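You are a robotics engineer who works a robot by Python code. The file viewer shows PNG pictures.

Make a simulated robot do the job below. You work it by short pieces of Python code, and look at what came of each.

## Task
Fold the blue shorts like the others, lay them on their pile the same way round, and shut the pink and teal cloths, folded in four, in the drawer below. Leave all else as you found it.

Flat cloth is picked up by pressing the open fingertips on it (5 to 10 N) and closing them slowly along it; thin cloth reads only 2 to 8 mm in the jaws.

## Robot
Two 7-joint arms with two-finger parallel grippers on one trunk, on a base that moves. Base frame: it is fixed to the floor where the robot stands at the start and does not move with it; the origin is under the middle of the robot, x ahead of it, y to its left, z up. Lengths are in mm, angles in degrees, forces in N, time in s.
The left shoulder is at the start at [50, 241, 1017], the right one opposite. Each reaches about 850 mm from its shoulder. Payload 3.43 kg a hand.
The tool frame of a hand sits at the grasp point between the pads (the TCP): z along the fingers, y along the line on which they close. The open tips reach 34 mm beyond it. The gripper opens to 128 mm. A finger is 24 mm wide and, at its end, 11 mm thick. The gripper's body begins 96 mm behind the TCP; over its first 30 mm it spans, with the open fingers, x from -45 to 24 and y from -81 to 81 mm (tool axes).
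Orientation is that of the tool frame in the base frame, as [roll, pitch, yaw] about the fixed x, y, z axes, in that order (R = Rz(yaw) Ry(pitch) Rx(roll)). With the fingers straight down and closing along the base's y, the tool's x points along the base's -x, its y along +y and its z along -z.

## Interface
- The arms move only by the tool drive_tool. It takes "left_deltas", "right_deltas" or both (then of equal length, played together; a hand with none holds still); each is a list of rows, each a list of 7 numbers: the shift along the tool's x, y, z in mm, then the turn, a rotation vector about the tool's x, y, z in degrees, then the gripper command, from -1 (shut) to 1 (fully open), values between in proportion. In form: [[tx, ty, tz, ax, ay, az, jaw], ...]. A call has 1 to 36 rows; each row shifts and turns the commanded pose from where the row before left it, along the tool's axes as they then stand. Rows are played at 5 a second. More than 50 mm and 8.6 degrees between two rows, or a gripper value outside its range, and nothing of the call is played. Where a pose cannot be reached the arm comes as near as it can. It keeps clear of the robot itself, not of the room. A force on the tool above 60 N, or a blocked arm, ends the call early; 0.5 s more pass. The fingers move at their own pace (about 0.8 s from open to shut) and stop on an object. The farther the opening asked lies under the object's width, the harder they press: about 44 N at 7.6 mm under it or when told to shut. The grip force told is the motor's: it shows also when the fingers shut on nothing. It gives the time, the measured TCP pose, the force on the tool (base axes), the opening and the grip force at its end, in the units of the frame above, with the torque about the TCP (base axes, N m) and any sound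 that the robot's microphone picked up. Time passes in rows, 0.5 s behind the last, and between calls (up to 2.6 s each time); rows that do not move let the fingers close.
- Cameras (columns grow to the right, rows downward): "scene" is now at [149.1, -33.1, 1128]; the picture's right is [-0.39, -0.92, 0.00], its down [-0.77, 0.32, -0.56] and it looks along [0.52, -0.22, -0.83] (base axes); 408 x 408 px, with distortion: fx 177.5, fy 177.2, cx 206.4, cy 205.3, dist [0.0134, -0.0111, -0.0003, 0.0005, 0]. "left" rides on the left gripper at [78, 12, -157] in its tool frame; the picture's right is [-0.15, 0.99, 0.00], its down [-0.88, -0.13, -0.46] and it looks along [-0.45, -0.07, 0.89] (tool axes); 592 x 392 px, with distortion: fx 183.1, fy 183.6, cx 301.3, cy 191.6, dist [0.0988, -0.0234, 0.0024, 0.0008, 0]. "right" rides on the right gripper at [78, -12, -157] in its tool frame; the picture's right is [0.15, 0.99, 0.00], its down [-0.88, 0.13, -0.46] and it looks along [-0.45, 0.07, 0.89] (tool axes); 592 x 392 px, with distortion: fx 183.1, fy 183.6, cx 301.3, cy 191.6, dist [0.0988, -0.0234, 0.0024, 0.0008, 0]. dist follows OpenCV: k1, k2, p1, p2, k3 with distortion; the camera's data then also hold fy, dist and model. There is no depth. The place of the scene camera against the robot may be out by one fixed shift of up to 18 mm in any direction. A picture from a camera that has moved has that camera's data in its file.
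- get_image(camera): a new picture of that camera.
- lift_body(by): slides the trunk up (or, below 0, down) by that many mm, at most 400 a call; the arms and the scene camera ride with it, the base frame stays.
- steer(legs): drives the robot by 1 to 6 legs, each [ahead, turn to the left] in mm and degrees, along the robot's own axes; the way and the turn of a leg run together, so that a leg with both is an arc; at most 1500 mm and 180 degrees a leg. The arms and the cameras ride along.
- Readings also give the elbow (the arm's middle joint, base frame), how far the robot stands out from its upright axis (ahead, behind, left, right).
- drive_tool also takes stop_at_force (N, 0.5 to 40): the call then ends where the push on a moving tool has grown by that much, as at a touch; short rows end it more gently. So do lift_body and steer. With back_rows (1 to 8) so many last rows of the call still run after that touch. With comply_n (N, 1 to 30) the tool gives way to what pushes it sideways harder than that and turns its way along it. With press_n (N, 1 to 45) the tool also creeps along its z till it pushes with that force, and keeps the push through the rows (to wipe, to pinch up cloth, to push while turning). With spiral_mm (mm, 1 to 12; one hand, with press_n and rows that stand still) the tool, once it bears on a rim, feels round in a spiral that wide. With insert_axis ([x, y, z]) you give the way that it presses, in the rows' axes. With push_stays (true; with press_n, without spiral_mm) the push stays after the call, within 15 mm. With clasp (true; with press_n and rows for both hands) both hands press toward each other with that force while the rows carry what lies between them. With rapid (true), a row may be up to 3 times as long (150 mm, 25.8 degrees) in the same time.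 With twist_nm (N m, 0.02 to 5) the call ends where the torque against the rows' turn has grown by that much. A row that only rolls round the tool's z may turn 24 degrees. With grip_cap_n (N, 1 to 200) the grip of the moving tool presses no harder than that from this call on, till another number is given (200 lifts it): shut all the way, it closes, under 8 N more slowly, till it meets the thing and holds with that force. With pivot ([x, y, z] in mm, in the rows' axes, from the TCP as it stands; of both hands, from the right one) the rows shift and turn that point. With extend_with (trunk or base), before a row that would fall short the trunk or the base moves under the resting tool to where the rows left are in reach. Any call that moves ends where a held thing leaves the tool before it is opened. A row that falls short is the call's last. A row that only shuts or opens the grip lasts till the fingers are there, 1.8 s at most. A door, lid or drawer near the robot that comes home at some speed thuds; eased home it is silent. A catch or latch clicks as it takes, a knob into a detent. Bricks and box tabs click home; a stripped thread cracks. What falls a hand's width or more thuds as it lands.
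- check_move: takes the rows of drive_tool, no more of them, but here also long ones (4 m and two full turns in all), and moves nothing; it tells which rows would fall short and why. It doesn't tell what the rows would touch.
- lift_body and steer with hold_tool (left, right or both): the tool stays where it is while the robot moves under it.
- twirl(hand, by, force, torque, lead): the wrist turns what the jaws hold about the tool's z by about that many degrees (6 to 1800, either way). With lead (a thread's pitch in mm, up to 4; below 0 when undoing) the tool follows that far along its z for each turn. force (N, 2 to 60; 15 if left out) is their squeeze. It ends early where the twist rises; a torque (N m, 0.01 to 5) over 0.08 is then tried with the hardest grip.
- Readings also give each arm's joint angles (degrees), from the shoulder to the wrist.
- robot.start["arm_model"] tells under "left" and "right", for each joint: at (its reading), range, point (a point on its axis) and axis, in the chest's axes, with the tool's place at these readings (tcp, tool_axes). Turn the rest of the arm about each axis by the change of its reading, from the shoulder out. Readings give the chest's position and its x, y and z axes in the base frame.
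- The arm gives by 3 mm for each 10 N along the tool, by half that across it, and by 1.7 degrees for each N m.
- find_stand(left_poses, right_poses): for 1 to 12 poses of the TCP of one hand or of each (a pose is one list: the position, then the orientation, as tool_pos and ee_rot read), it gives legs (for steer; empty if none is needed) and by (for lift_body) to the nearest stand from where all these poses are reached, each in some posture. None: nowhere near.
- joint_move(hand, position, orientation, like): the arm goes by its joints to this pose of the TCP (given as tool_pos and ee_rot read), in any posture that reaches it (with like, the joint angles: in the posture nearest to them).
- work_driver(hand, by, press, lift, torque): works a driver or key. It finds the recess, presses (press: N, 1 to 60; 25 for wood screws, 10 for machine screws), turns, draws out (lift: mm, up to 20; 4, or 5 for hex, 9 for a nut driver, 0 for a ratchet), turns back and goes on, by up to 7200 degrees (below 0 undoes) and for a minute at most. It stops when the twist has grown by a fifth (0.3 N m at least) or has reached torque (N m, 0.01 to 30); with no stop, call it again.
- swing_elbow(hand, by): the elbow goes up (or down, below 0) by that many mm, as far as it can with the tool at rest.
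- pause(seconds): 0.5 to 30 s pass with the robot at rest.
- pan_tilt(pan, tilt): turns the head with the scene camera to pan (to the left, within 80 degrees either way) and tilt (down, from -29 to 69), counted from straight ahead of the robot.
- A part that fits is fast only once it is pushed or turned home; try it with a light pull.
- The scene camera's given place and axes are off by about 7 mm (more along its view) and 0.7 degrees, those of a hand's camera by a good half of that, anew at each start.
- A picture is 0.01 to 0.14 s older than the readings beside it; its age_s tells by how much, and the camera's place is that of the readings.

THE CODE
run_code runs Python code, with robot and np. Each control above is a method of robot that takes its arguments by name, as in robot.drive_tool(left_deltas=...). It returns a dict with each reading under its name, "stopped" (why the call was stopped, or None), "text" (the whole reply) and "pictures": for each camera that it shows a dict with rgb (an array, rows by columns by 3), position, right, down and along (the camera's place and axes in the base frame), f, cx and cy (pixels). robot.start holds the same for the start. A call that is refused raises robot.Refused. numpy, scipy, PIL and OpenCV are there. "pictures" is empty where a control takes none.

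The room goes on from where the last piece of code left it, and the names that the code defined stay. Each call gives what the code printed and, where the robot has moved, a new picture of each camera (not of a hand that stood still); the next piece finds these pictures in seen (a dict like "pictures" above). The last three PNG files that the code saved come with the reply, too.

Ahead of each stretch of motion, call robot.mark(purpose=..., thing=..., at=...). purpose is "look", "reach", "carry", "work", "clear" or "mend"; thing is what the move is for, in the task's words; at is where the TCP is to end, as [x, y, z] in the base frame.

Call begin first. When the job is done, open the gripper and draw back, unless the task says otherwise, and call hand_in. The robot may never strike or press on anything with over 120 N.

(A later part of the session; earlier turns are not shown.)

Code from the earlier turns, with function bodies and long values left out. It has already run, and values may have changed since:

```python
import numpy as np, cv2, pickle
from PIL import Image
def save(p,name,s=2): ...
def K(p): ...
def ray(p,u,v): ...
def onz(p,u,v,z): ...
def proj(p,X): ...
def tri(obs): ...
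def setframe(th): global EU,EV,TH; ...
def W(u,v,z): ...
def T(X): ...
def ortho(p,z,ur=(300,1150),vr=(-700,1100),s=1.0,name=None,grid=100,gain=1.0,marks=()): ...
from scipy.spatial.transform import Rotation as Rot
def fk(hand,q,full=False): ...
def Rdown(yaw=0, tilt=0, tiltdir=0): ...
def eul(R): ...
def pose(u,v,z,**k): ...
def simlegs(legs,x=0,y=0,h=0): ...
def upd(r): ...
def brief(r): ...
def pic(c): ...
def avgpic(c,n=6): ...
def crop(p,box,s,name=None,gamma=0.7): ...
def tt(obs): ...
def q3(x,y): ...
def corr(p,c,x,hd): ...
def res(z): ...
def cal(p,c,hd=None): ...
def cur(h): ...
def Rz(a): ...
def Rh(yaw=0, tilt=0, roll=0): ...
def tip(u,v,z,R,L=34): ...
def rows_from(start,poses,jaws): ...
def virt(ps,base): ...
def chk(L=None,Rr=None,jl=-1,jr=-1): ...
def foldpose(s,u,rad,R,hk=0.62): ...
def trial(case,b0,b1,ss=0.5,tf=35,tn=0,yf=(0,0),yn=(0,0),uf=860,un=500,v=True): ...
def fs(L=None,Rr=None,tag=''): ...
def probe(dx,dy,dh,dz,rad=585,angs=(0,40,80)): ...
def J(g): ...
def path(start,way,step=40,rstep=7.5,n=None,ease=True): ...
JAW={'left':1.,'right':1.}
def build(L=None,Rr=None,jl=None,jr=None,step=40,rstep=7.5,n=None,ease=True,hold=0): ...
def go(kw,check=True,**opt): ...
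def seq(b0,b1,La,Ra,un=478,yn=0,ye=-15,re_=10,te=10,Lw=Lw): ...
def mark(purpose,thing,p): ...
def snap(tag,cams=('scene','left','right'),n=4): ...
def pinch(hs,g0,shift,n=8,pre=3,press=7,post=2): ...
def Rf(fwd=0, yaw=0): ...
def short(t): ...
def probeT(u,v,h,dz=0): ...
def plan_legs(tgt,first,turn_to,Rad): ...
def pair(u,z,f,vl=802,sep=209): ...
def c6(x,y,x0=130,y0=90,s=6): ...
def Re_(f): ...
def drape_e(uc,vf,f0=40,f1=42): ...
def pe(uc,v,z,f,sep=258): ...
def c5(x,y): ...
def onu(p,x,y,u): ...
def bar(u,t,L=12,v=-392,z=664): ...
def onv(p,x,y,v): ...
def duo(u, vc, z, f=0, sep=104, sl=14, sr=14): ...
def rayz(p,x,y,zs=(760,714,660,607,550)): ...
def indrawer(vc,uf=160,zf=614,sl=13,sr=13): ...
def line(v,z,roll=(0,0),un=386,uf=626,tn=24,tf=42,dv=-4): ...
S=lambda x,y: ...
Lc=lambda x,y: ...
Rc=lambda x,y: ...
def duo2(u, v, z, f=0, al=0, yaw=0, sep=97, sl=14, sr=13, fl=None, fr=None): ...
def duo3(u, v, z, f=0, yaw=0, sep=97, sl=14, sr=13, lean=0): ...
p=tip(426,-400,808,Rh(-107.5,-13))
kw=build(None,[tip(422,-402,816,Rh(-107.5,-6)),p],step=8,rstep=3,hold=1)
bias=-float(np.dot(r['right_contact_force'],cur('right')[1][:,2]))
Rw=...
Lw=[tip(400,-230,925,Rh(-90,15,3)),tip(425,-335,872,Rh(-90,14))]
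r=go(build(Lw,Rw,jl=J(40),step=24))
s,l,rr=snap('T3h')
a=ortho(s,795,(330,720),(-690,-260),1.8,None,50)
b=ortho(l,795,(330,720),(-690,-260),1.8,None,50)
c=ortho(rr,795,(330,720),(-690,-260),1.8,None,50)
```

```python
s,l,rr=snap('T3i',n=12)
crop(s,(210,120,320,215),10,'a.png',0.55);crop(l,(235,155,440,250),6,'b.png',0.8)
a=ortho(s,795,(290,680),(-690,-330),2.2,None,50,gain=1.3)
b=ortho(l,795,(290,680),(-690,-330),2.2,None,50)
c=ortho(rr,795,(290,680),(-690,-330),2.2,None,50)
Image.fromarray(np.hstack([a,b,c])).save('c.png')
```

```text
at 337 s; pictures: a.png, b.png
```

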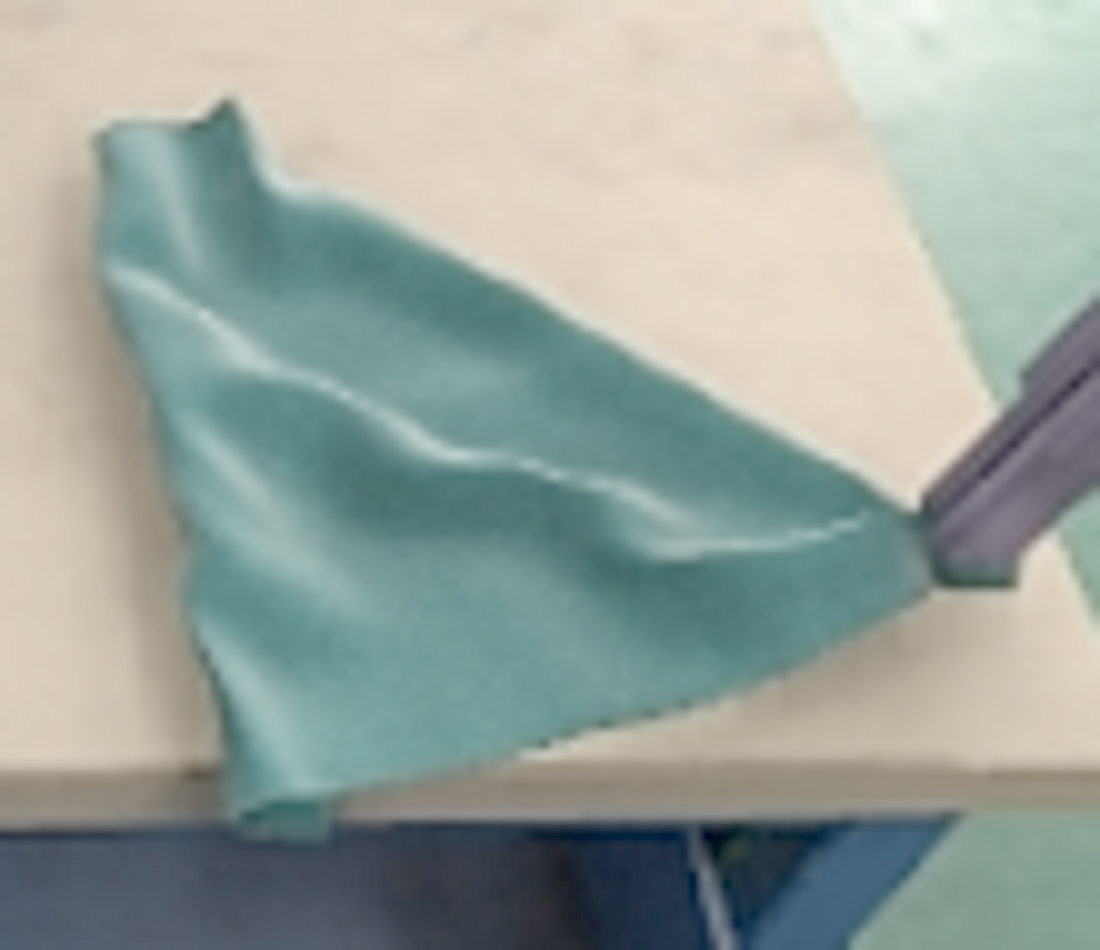

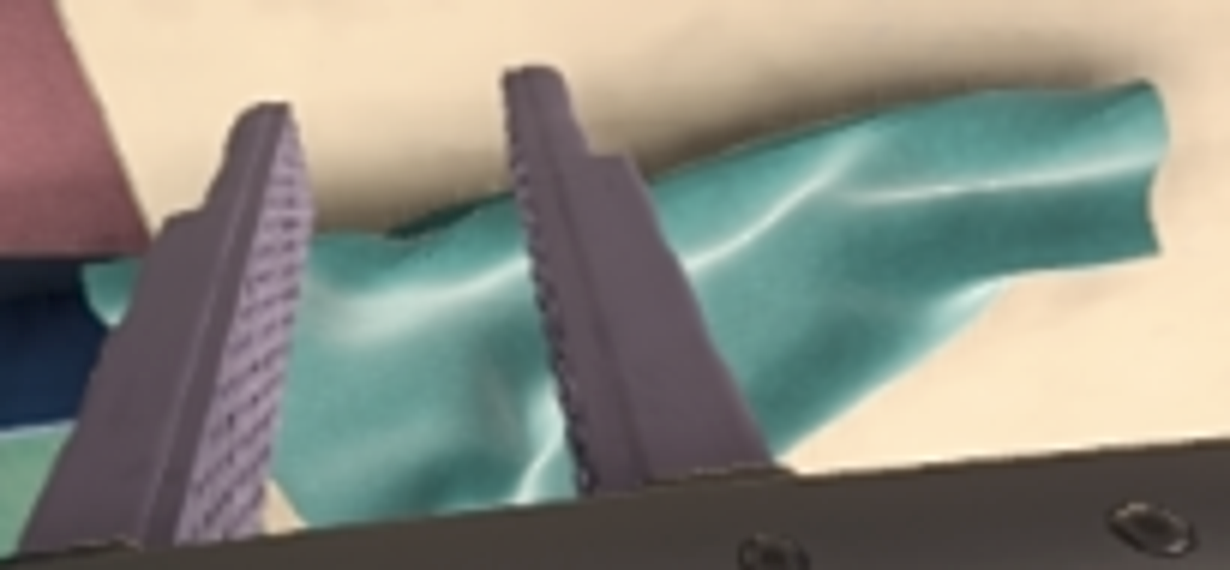

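View /workdir/runs/start0/c.png

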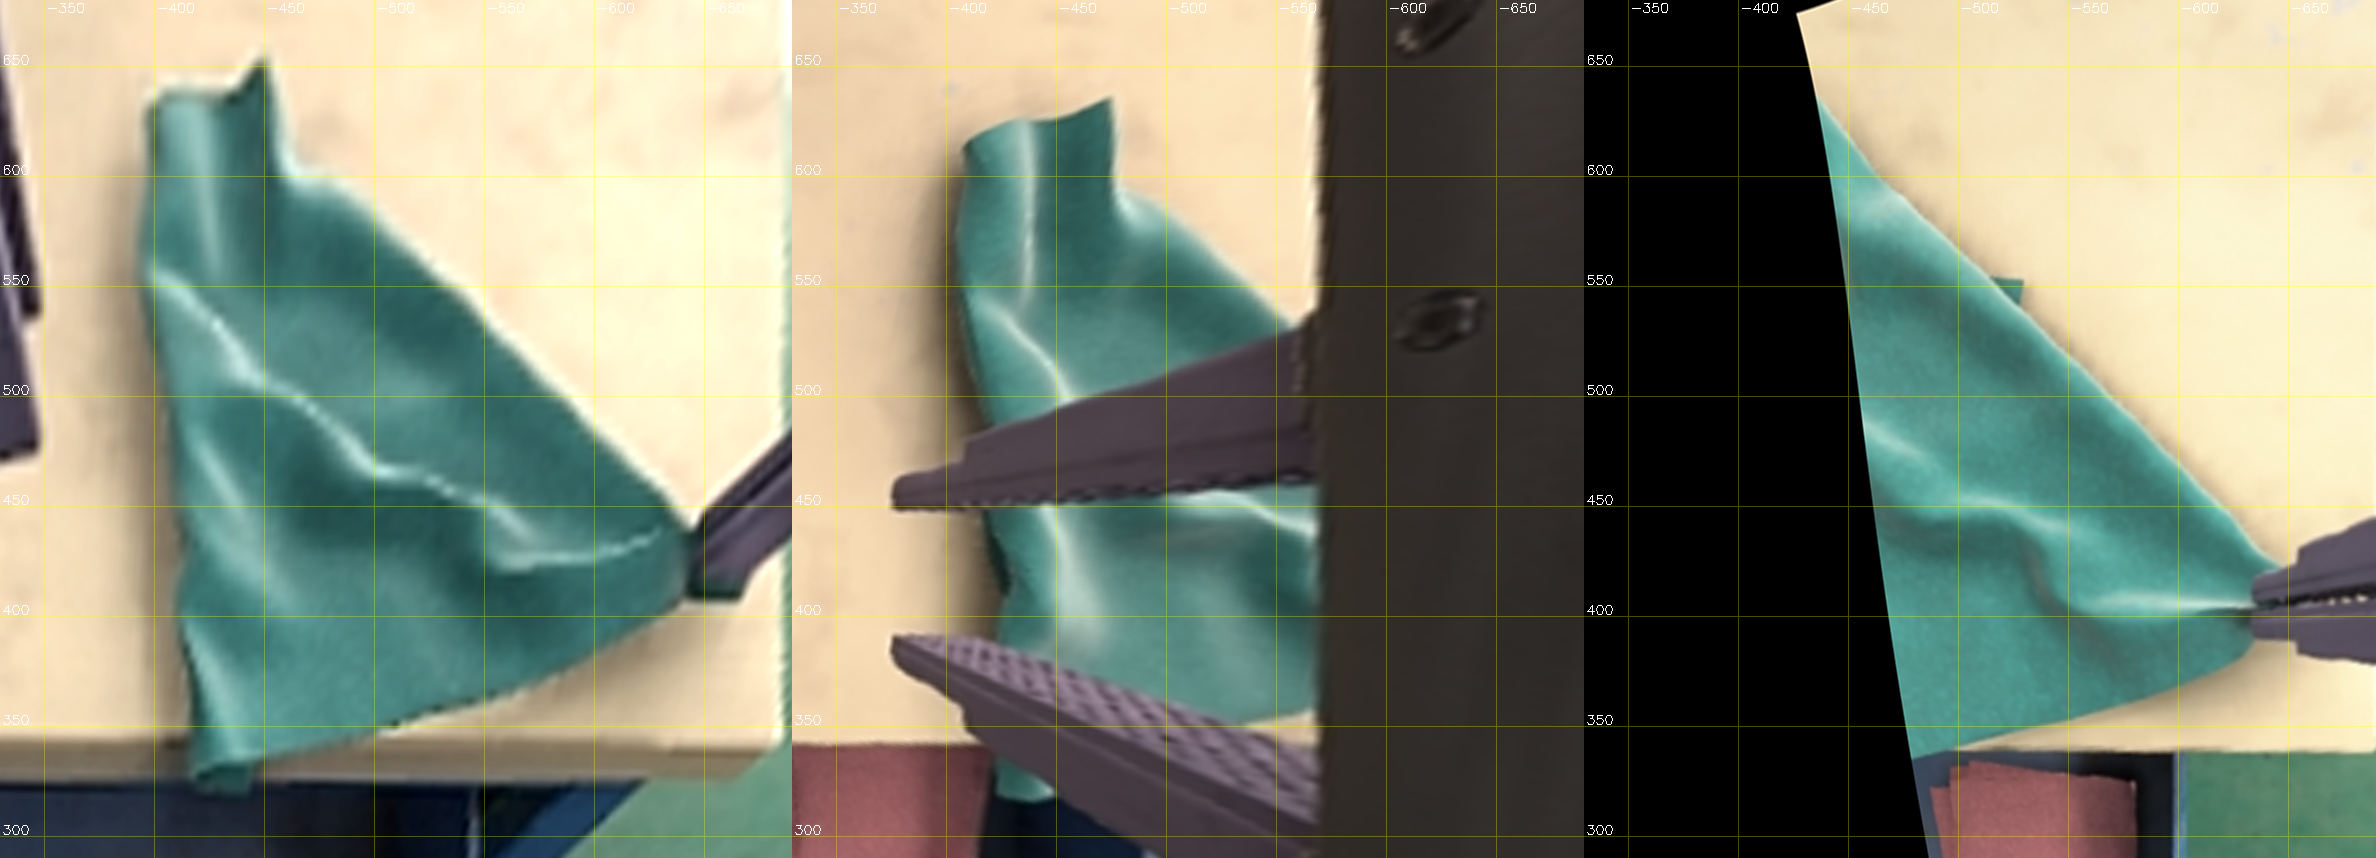

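```python
Rw=[tip(425,-600,930,Rh(-90,-14,4)),tip(450,-530,1050,Rh(-90,-18,12)),tip(460,-470,1135,Rh(-90,-20,20))]
Lw=[tip(440,-290,885,Rh(-90,35)),tip(455,-285,885,Rh(-90,55))]
kw=build(Lw,Rw,jl=J(50),step=26,hold=2)
print(len(kw['left_deltas']),short(robot.check_move(**kw)['text']))
mark('mend','teal cloth',Rw[-1])
r=go(kw)
s,l,rr=snap('T3j',n=6)
save(s,'s.png',2)
Image.fromarray(np.vstack([crop(l,(120,20,480,300),3),crop(rr,(120,20,480,300),3)])).save('h.png')
```

```text
20 every row is in reach
t=341.7 stop=None
 left T=[ 455.7 -257.   904.2] F=[-1.4  0.7 -2.6] gap=51.0 gf=0.2 q=[79.0, 34.5, -85.4, 69.2, 134.3, -60.7, -73.6]
 right T=[ 448.4 -479.5 1164.8] F=[-0.6 -0.7 -0.6] gap=2.4 gf=43.8 q=[106.2, 37.0, -65.1, 80.9, -84.4, 98.3, -36.4]
 base [-106. -326.] hd 2.0 chest z 1116
  >left joints allow a turn about the tool's z of: [100.0, -260.0]
  >right joints allow a turn about the tool's z of: [210.0, -130.0]
at 343 s; pictures: scene, right, left, s.png, h.png
```

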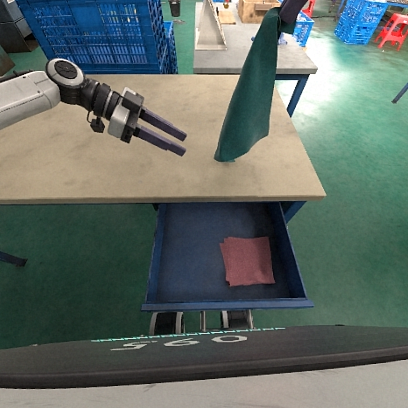

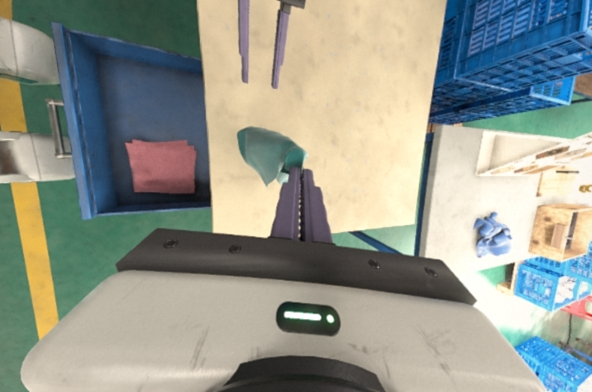

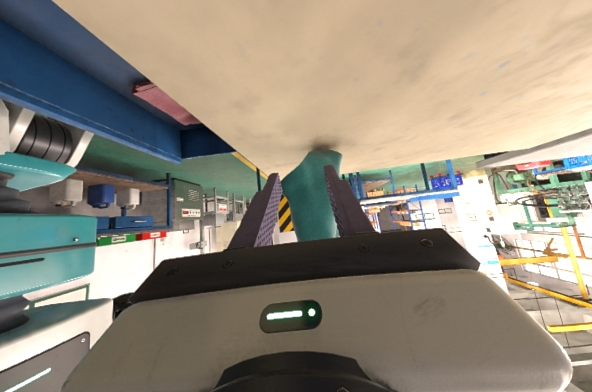

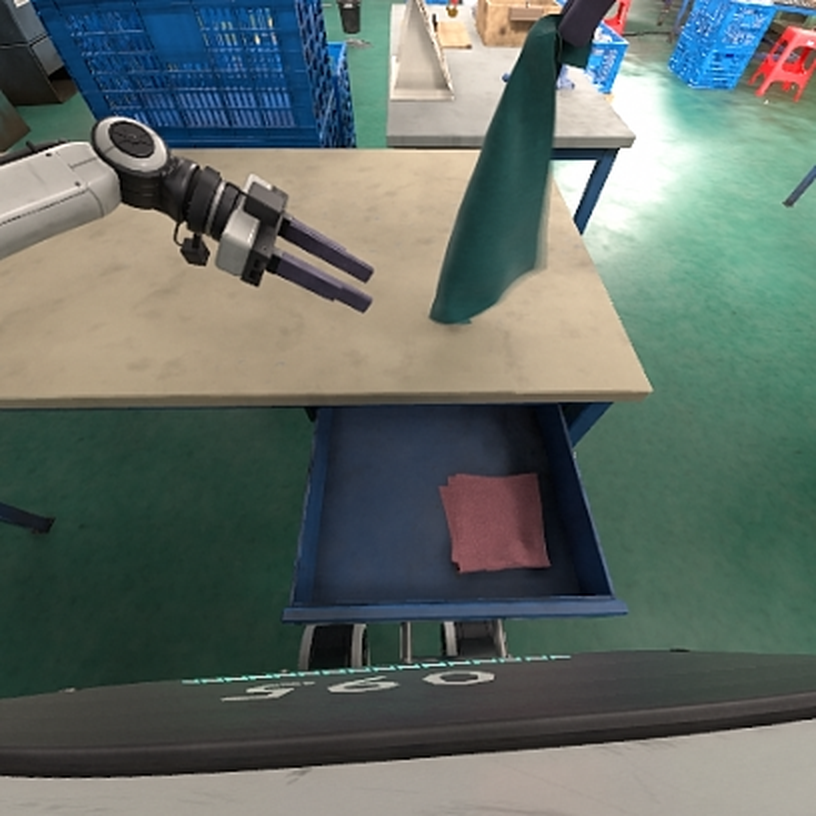

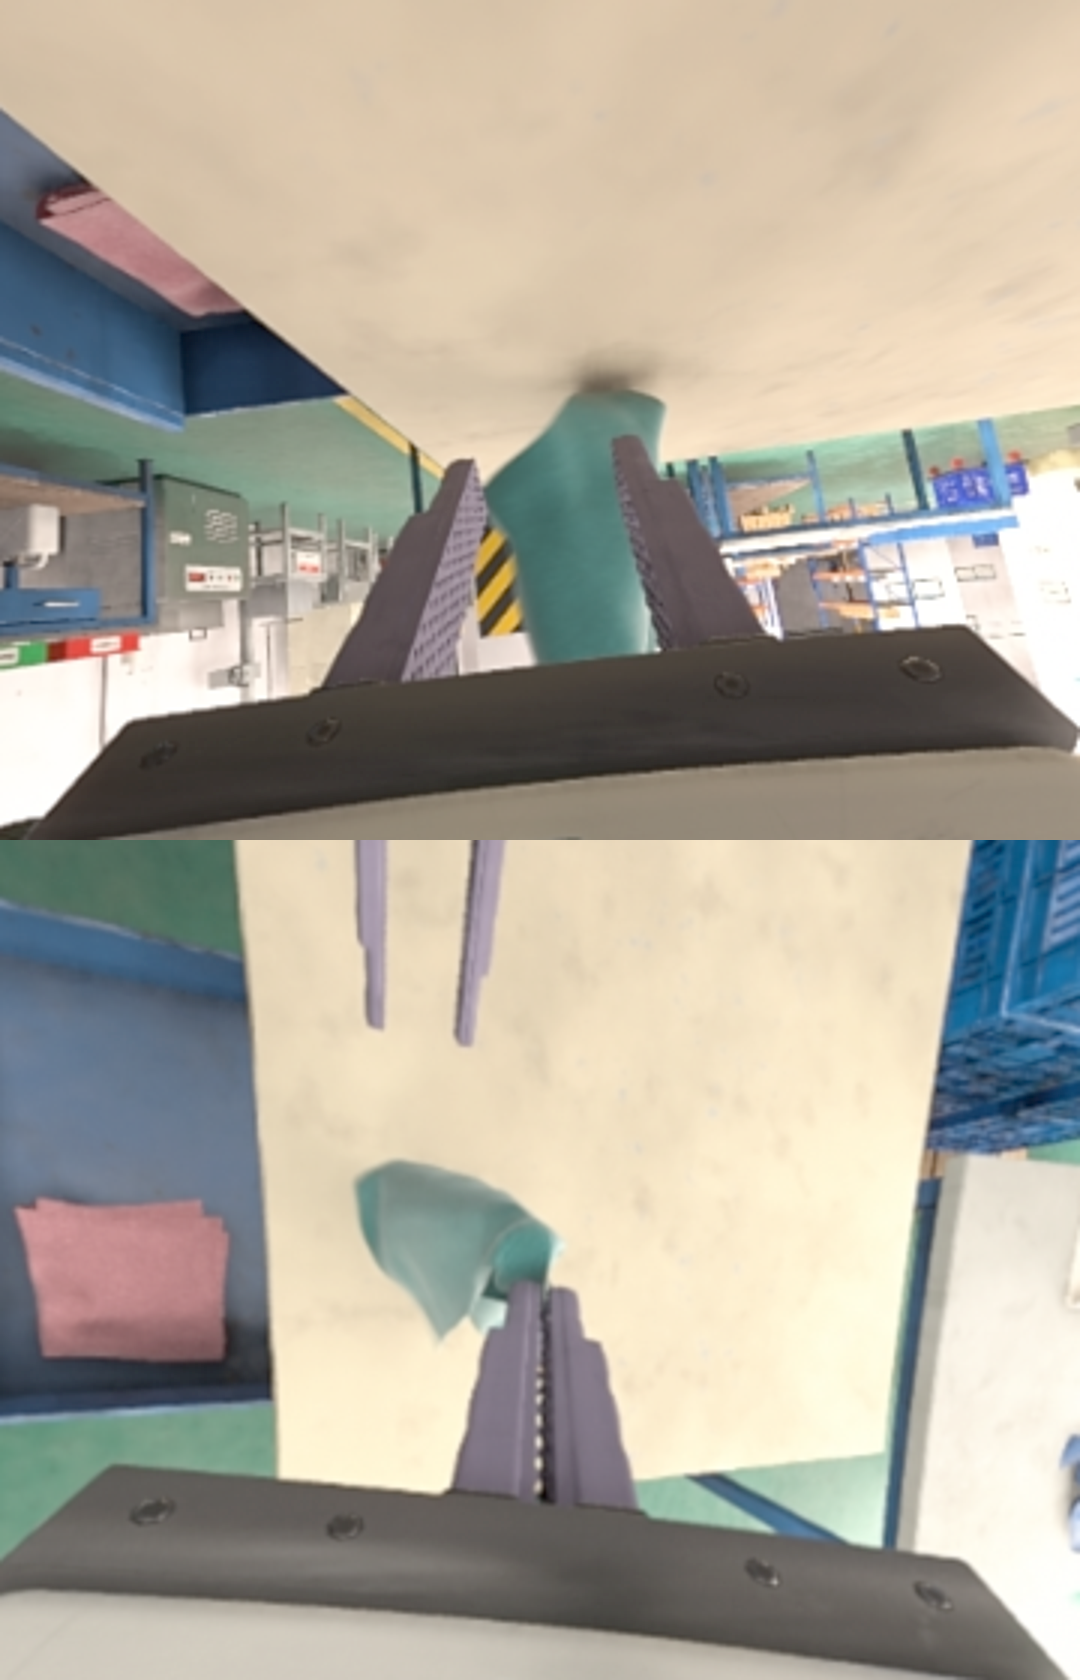

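```python
s,l,rr=snap('T3k',n=10)
crop(s,(200,0,320,175),6,'a.png',0.5);crop(l,(260,135,370,245),8,'b.png',0.8);crop(rr,(225,110,325,205),10,'c.png',1.0)
for nm,p in(('s',s),('l',l),('r',rr)): print(nm,T(p['position']).round(0))
```

```text
s [  55. -331. 1206.]
l [468. -83. 930.]
r [ 384. -455. 1326.]
at 344 s; pictures: a.png, b.png, c.png
```

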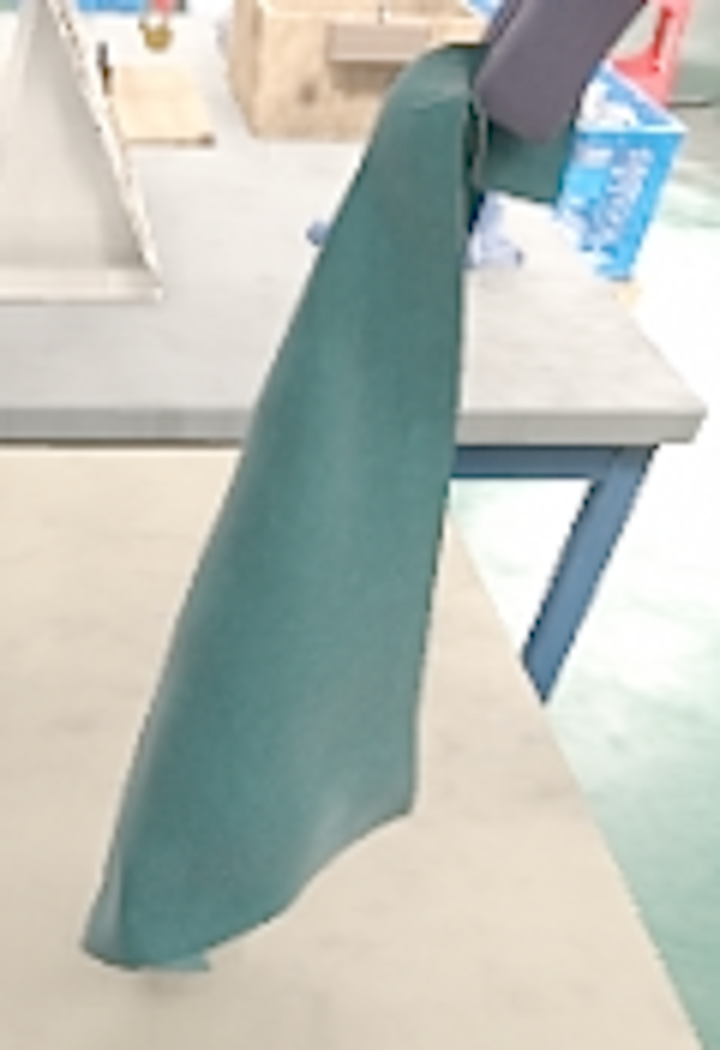

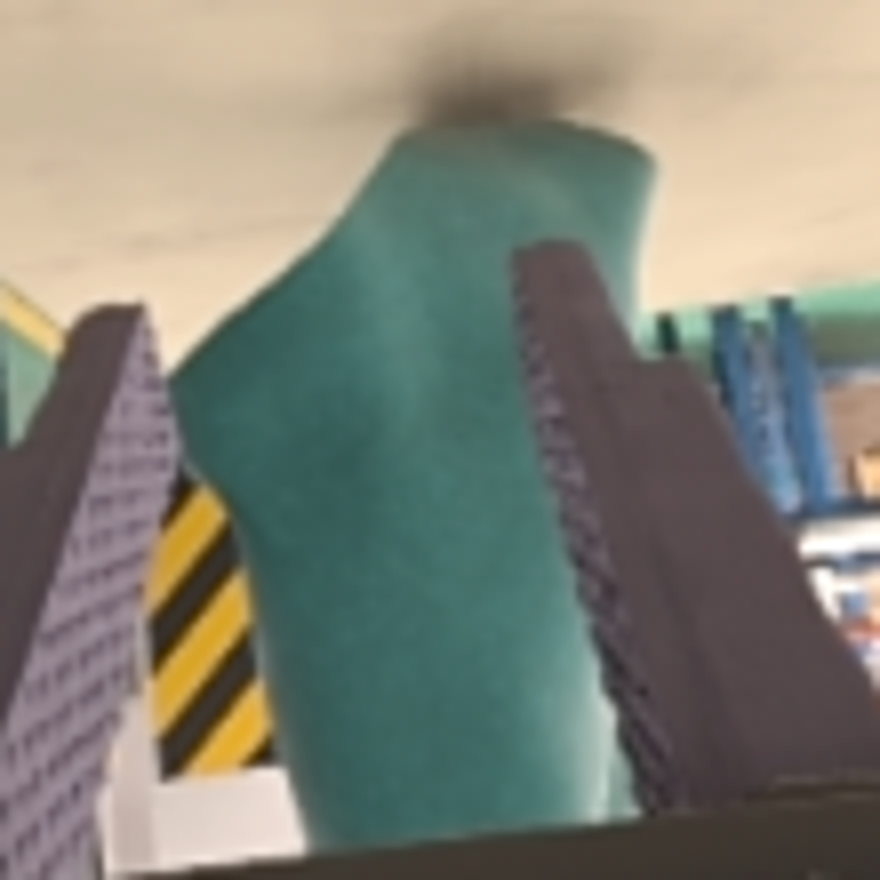

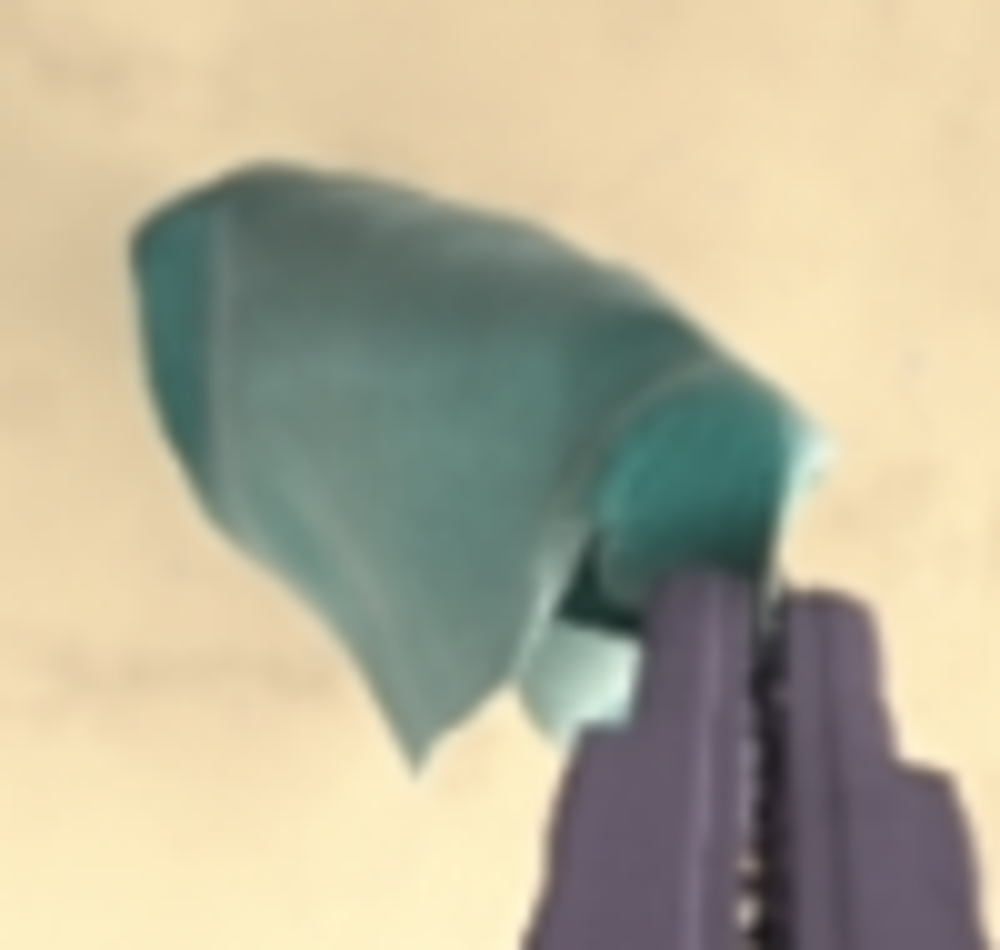

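```python
S=lambda x,y:(s,*c6(x,y,200,0,6));Lc=lambda x,y:(l,*c6(x,y,260,135,8));Rc=lambda x,y:(rr,*c6(x,y,225,110,10))
print('c1',tt([S(412,812),Lc(165,385),Rc(415,780)]))
print('c1 l+r',tt([Lc(165,385),Rc(415,780)]))
print('edge',tt([S(285,912),Lc(330,235),Rc(215,520)]))
print('low',tt([S(125,968),Lc(420,130),Rc(135,250)]))
print('c4',T(onz(*S(208,968),795)).round(0))
ims=[]
for i in range(6):
    p=robot.get_image(camera='scene');p=p['pictures']['scene'] if 'pictures' in p else p
    ims.append(crop(p,(240,100,290,160),5,None,0.6))
Image.fromarray(np.hstack(ims)).save('a.png')
```

```text
c1 (array([ 440. , -503.4,  879.9]), [[-3.7, 13.7], [22.2, 13.6], [-11.7, -4.5]])
c1 l+r (array([ 431.8, -508.8,  850.5]), [[17.5, 2.0], [-16.6, -3.5]])
edge (array([ 444.2, -456. ,  835.9]), [[-3.2, 8.2], [-0.7, 8.8], [7.4, 1.2]])
low (array([ 444.7, -387. ,  821.9]), [[-0.3, 2.5], [-16.3, 4.6], [14.1, 0.7]])
c4 [ 483. -438.  795.]
at 344 s; pictures: a.png
```

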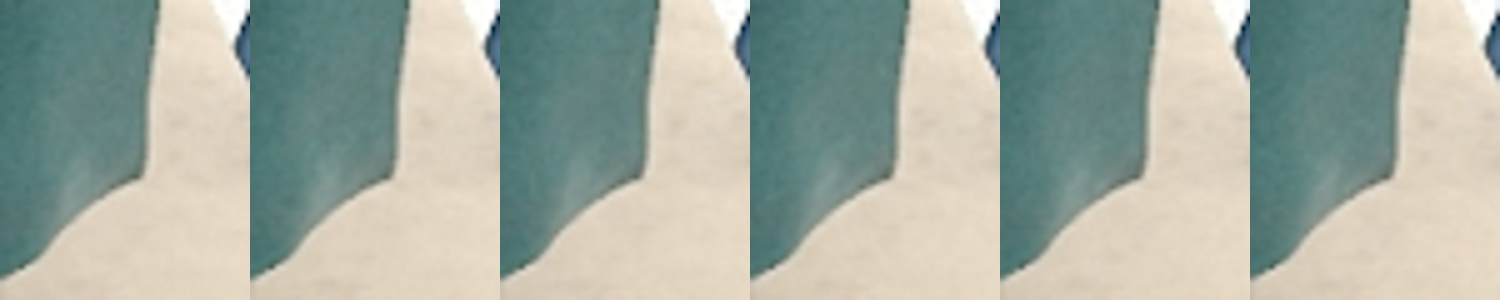

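```python
X,e=tt([S(412,812),Rc(415,780)]);print('c1 s+r',X,e,'dist',np.linalg.norm(X-[460,-470,1135]).round(0),'in l',((proj(l,W(*X))[0]-[260,135])*8).round(0))
X,e=tt([Lc(165,385),Rc(135,250)]);print('bulge l+r',X,e,'in s',((proj(s,W(*X))[0]-[200,0])*6).round(0),'dist',np.linalg.norm(X-[460,-470,1135]).round(0))
X,e=tt([Lc(165,385),S(125,968)]);print('bulge l+s',X,e,'in r',((proj(rr,W(*X))[0]-[225,110])*10).round(0))
X,e=tt([S(285,912),Rc(215,520)]);print('edge s+r',X,e,'in l',((proj(l,W(*X))[0]-[260,135])*8).round(0))
X,e=tt([S(82,945),Rc(265,162)]);print('left s+r',X,e,'in l',((proj(l,W(*X))[0]-[260,135])*8).round(0))
X,e=tt([S(208,968),Lc(490,122)]);print('c4',X,e)
```

```text
c1 s+r [ 462.7 -510.8  906.1] [[0.3, 0.0], [0.1, -0.3]] dist 233.0 in l [429. 572.]
bulge l+r [ 409.9 -394.   864.1] [[-0.8, 0.1], [0.6, 0.2]] in s [149. 967.] dist 286.0
bulge l+s [ 412.2 -382.6  865.3] [[-0.8, -0.7], [0.2, -0.6]] in r [145. 194.]
edge s+r [ 422.4 -452.8  885.2] [[0.4, 0.1], [0.1, -0.4]] in l [258. 498.]
left s+r [ 440.  -367.   850.1] [[0.8, 0.3], [0.3, -1.0]] in l [268. 269.]
c4 [ 489.  -439.4  795.3] [[0.4, -1.5], [-1.8, -1.7]]
at 344 s; pictures: none, as the robot has not moved
```

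```python
Rc0=cur('right')[1]
def rt(a): return Rc0@Rot.from_euler('z',a,degrees=True).as_matrix()
Rw=[tip(490,-440,1160,rt(35)),tip(525,-385,1165,rt(80)),tip(535,-365,1165,rt(120))]
for Lw in ([tip(430,-260,920,Rh(-60,60)),tip(410,-275,950,Rh(-25,70))],[tip(430,-260,920,Rh(-60,60)),tip(400,-300,950,Rh(0,70))]):
    kw=build(Lw,Rw,jl=J(46),step=26,rstep=7,hold=2)
    print(len(kw['left_deltas']),short(robot.check_move(**kw)['text']))
for yaw in (-60,-40,-20,0,20):
    print(yaw,short(chk([tip(410,-275,950,Rh(-25,70)),tip(520,-340,940,Rh(yaw,70))],[Rw[1],Rw[-1]])['text']))
```

```text
24 every row is in reach
24 every row is in reach
-60 every row is in reach
-40 every row is in reach
-20 every row is in reach
0 every row is in reach
20 every row is in reach
at 344 s; pictures: scene
```

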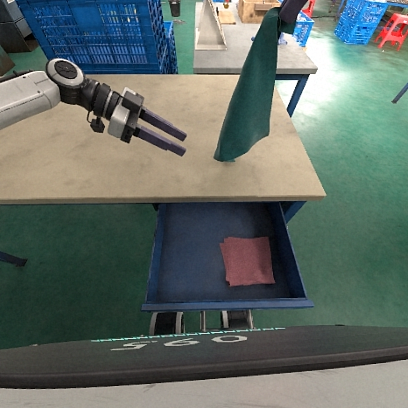

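```python
Lw=[tip(430,-255,915,Rh(-62,60)),tip(410,-262,945,Rh(-30,70))]
mark('mend','teal cloth',Rw[-1])
r=go(build(Lw,Rw,jl=J(46),step=26,rstep=7,hold=2))
s,l,rr=snap('T3l',n=6)
save(s,'s.png',2)
Image.fromarray(np.vstack([crop(l,(120,20,480,300),3),crop(rr,(120,20,480,300),3)])).save('h.png')
```

```text
t=349.4 stop=None
 left T=[ 382.5 -246.   957.1] F=[-0.5 -2.2 -2. ] gap=45.1 gf=0.0 q=[62.2, 52.9, -79.3, 135.0, 8.2, -52.3, 69.1]
 right T=[ 524.  -375.9 1196.1] F=[-0.8  0.6  0.2] gap=2.4 gf=43.9 q=[113.4, 10.5, -71.8, 43.9, -87.3, 94.2, 73.5]
 base [-106. -326.] hd 2.0 chest z 1118
  >left joints allow a turn about the tool's z of: [300.0, -180.0]
  >right joints allow a turn about the tool's z of: [100.0, -240.0]
at 350 s; pictures: scene, right, left, s.png, h.png
```

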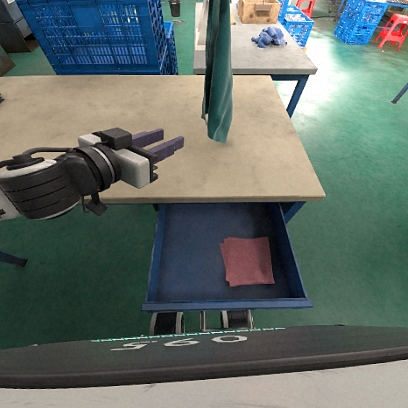

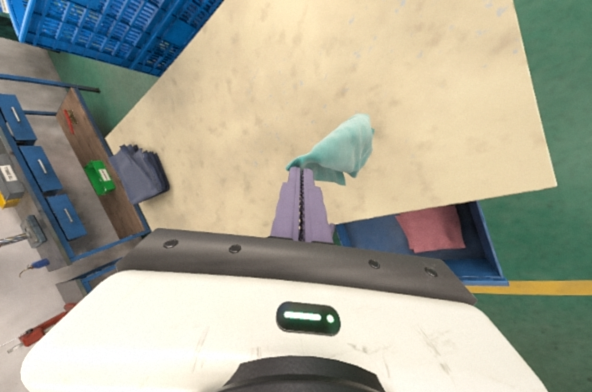

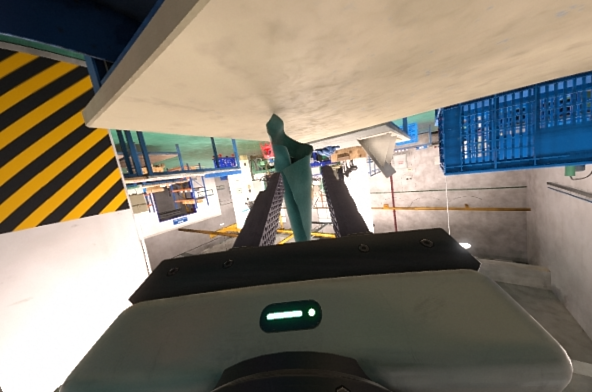

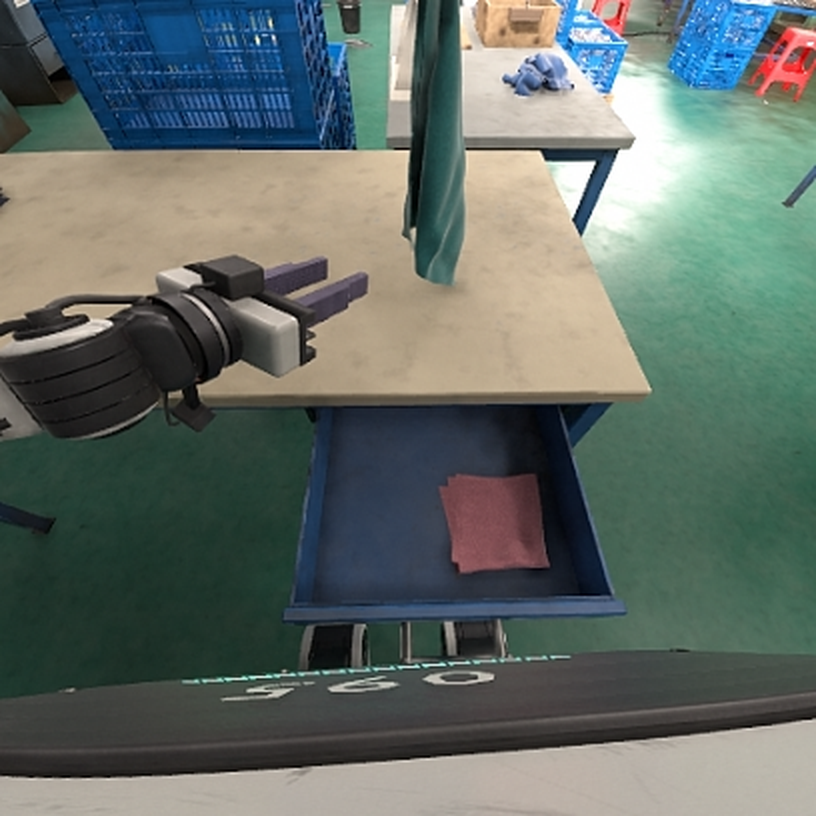

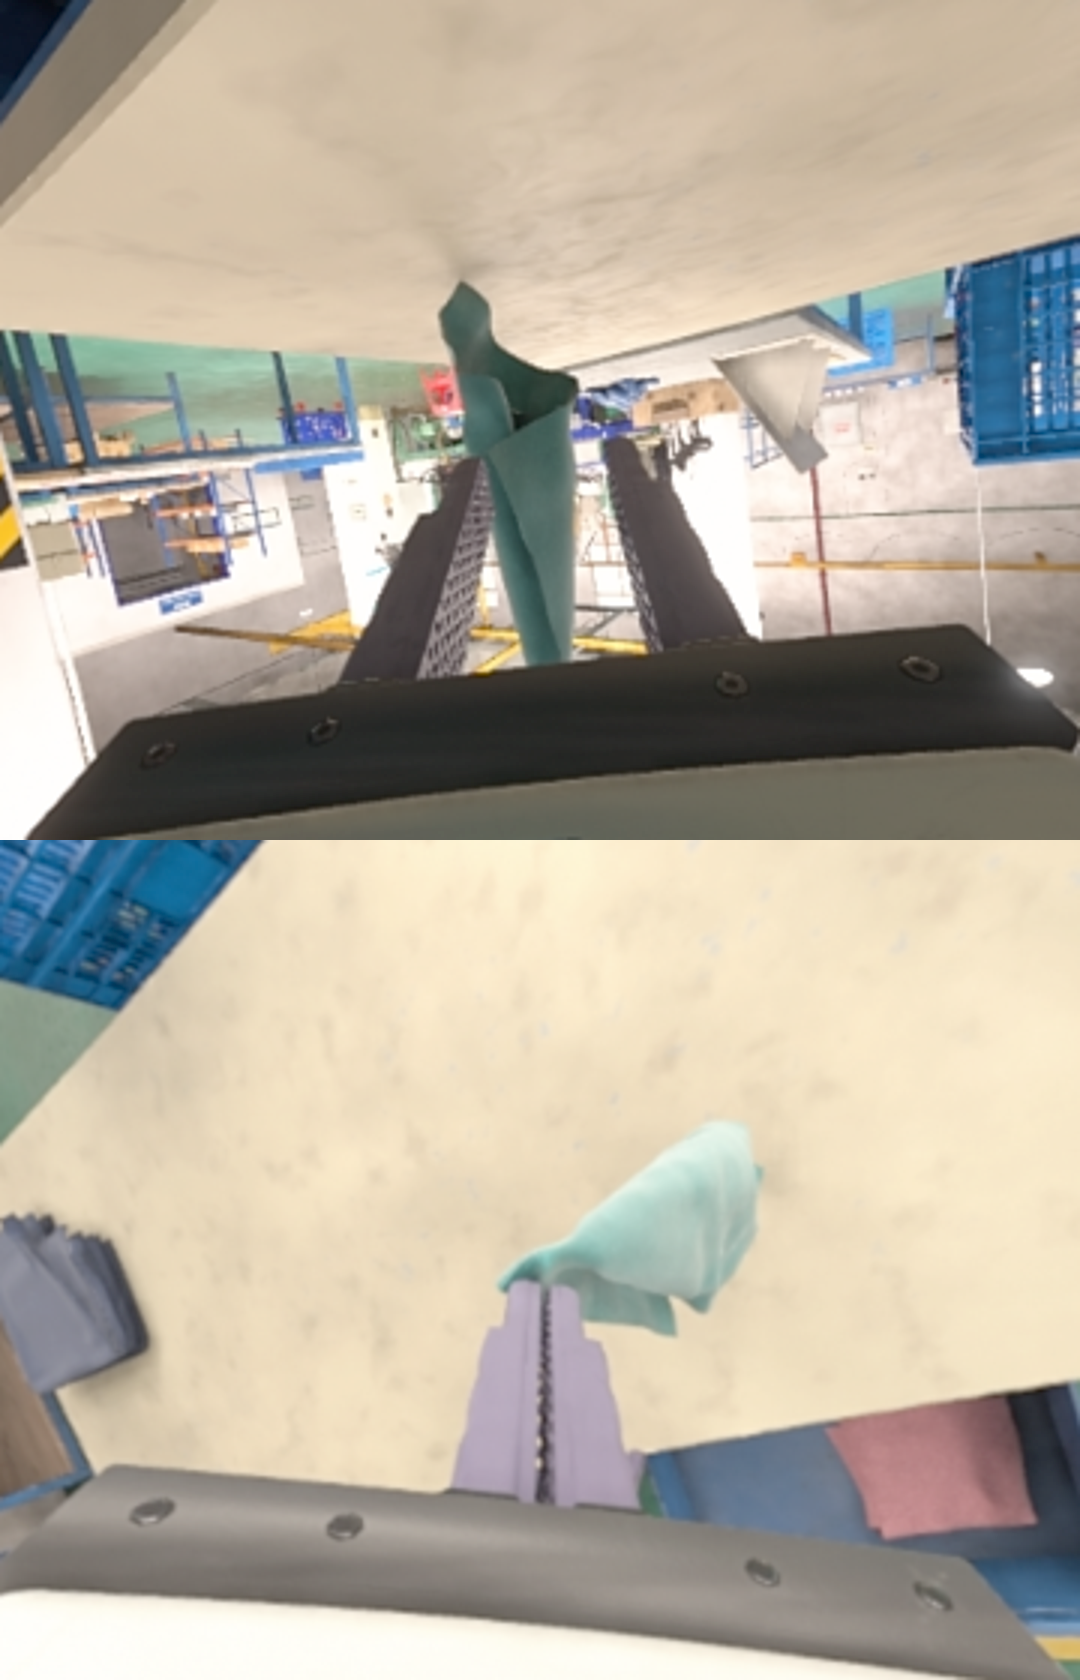

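```python
s,l,rr=snap('T3m',n=10)
crop(s,(185,40,255,155),9,'a.png',0.5);crop(l,(250,105,330,245),8,'b.png',0.55);crop(rr,(280,105,385,195),10,'c.png',1.5)
for nm,p in(('s',s),('l',l),('r',rr)): print(nm,T(p['position']).round(0))
```

```text
s [  55. -331. 1208.]
l [ 237. -147.  936.]
r [ 538. -461. 1348.]
at 350 s; pictures: a.png, b.png, c.png
```

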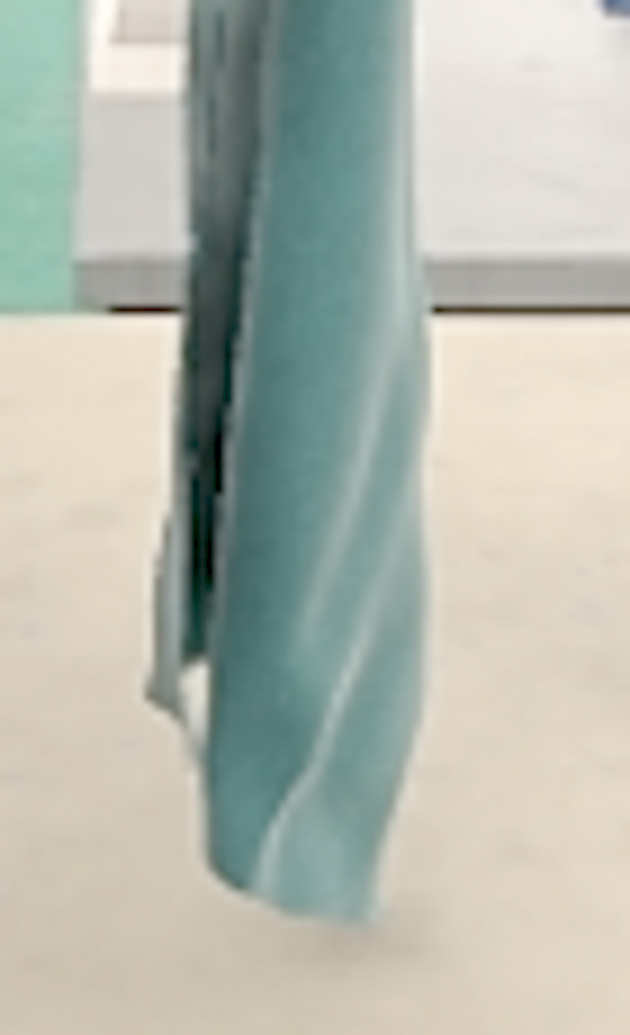

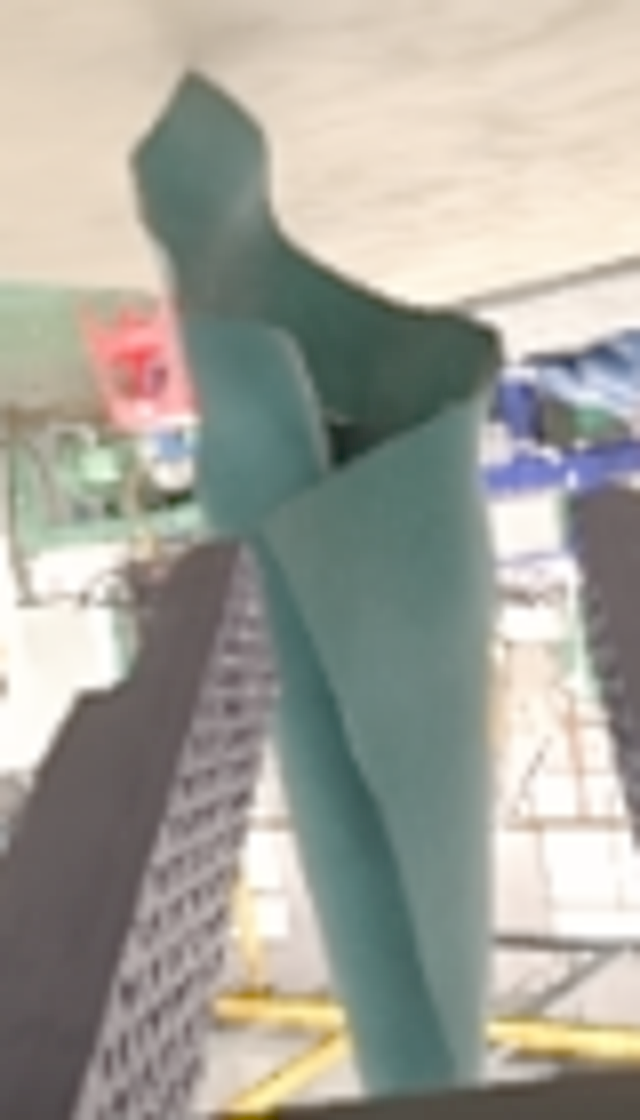

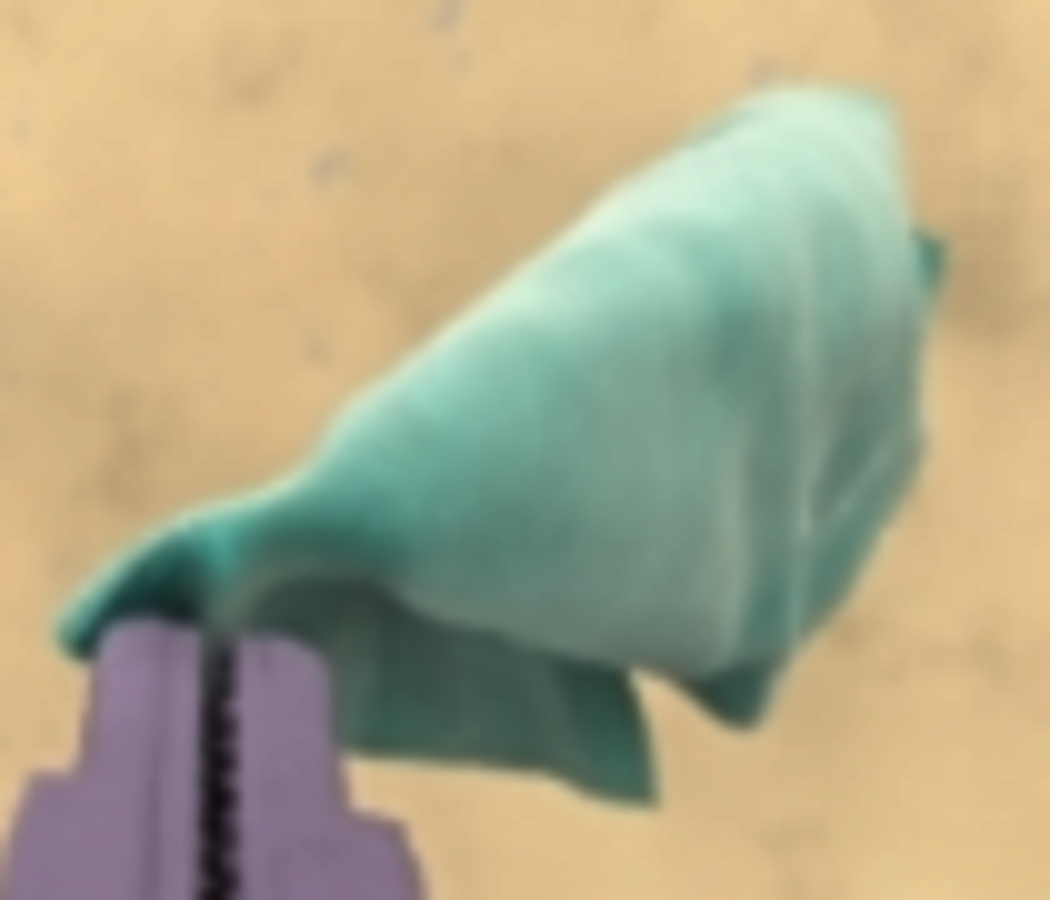

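```python
S=lambda x,y:(s,*c6(x,y,185,40,9));Lc=lambda x,y:(l,*c6(x,y,250,105,8));Rc=lambda x,y:(rr,*c6(x,y,280,105,10))
def show(nm,obs):
    X,e=tt(obs);print(nm,X,e,'d',np.linalg.norm(X-[535,-365,1165]).round(0),'s',((proj(s,W(*X))[0]-[185,40])*9).round(0),'l',((proj(l,W(*X))[0]-[250,105])*8).round(0),'r',((proj(rr,W(*X))[0]-[280,105])*10).round(0));return X
c1=show('corner l+r',[Lc(262,520),Rc(660,803)])
show('corner l+s',[Lc(262,520),S(146,692)])
show('all',[Lc(262,520),S(146,692),Rc(660,803)])
show('bottom edge',[Lc(475,395),Rc(632,668)])
show('bottom edge s',[Lc(475,395),S(150,600)])
show('other',[Rc(750,728),S(215,865)])
show('other l',[Rc(750,728),Lc(290,330)])
show('c4',[Rc(948,240),Lc(192,70)])
show('vert edge',[Rc(545,772),Lc(345,735)])
```

```text
corner l+r [ 476.6 -342.2  932.7] [[-0.0, 0.0], [-0.0, -0.0]] d 241.0 s [183. 753.] l [258. 516.] r [655. 799.]
corner l+s [ 480.1 -336.   940.1] [[4.8, 3.8], [2.1, 3.8]] d 233.0 s [161. 722.] l [297. 547.] r [617. 799.]
all [ 479.5 -338.9  939.5] [[3.2, 3.7], [3.3, 4.1], [-2.5, -0.1]] d 234.0 s [172. 725.] l [284. 546.] r [630. 797.]
bottom edge [ 513.9 -326.5  909.2] [[-8.6, -0.4], [-6.3, -1.1]] d 260.0 s [130. 751.] l [403. 388.] r [565. 652.]
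bottom edge s [ 575.  -337.7  914.7] [[3.5, 2.8], [1.8, 3.0]] d 255.0 s [163. 623.] l [499. 414.] r [517. 394.]
other [ 482.6 -354.3  891.7] [[-1.3, 0.2], [1.1, 0.3]] d 278.0 s [221. 864.] l [202. 326.] r [732. 725.]
other l [ 488.3 -349.2  892.7] [[-4.2, -1.3], [-6.1, 0.1]] d 277.0 s [204. 849.] l [238. 328.] r [704. 710.]
c4 [ 577.5 -423.8  805.5] [[0.1, 0.0], [0.1, 0.0]] d 367.0 s [385. 898.] l [189.  67.] r [944. 236.]
vert edge [ 495.2 -339.   982.4] [[1.6, 0.4], [1.9, 0.1]] d 189.0 s [171. 538.] l [357. 733.] r [557. 772.]
at 350 s; pictures: none, as the robot has not moved
```

```python
for z in (915,937,960):
    print(z,'scene silhouette',[T(onz(*S(x,y),z)).round(0)[:2].tolist() for x,y in((208,800),(210,720),(214,640))],'right silhouette',[T(onz(*Rc(x,y),z)).round(0)[:2].tolist() for x,y in((700,700),(632,668),(550,652))])
Rg=Rh(4,68);ax=T(Rg[:,2])-T(np.zeros(3));print(ax)
tg=np.array([503,-325,938.])
Lw=[tip(425,-305,960,Rh(-10,69)),tip(*(tg-48*ax),Rg)]
mark('mend','teal cloth',tip(*tg,Rg))
r=go(build(Lw,None,jl=J(36),step=20,rstep=6,hold=1))
s,l,rr=snap('T3n',n=8)
crop(s,(165,70,255,175),9,'a.png',0.5);crop(l,(250,105,345,245),8,'b.png',0.55);crop(rr,(290,115,395,235),9,'c.png',1.5);
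```

```text
915 scene silhouette [[483.0, -349.0], [523.0, -350.0], [567.0, -353.0]] right silhouette [[495.0, -354.0], [507.0, -342.0], [517.0, -324.0]]
937 scene silhouette [[450.0, -347.0], [488.0, -349.0], [528.0, -351.0]] right silhouette [[497.0, -359.0], [508.0, -348.0], [518.0, -331.0]]
960 scene silhouette [[417.0, -346.0], [451.0, -347.0], [488.0, -350.0]] right silhouette [[499.0, -365.0], [510.0, -354.0], [519.0, -338.0]]
[ 0.92492528  0.06467708 -0.37460659]
t=351.8 stop=None
 left T=[ 427.5 -330.5  968.8] F=[-1.8 -2.6  0. ] gap=36.0 gf=0.1 q=[65.4, 7.7, -79.9, 110.0, -1.6, -104.4, 80.7]
 right T=[ 524.1 -375.9 1195.7] F=[-0.9 -0.2  0.1] gap=2.4 gf=43.8 q=[113.3, 10.5, -71.8, 44.0, -87.3, 94.1, 73.5]
 base [-106. -326.] hd 2.0 chest z 1118
  >left joints allow a turn about the tool's z of: [250.0, -130.0]
at 352 s; pictures: scene, left, a.png, b.png, c.png
```

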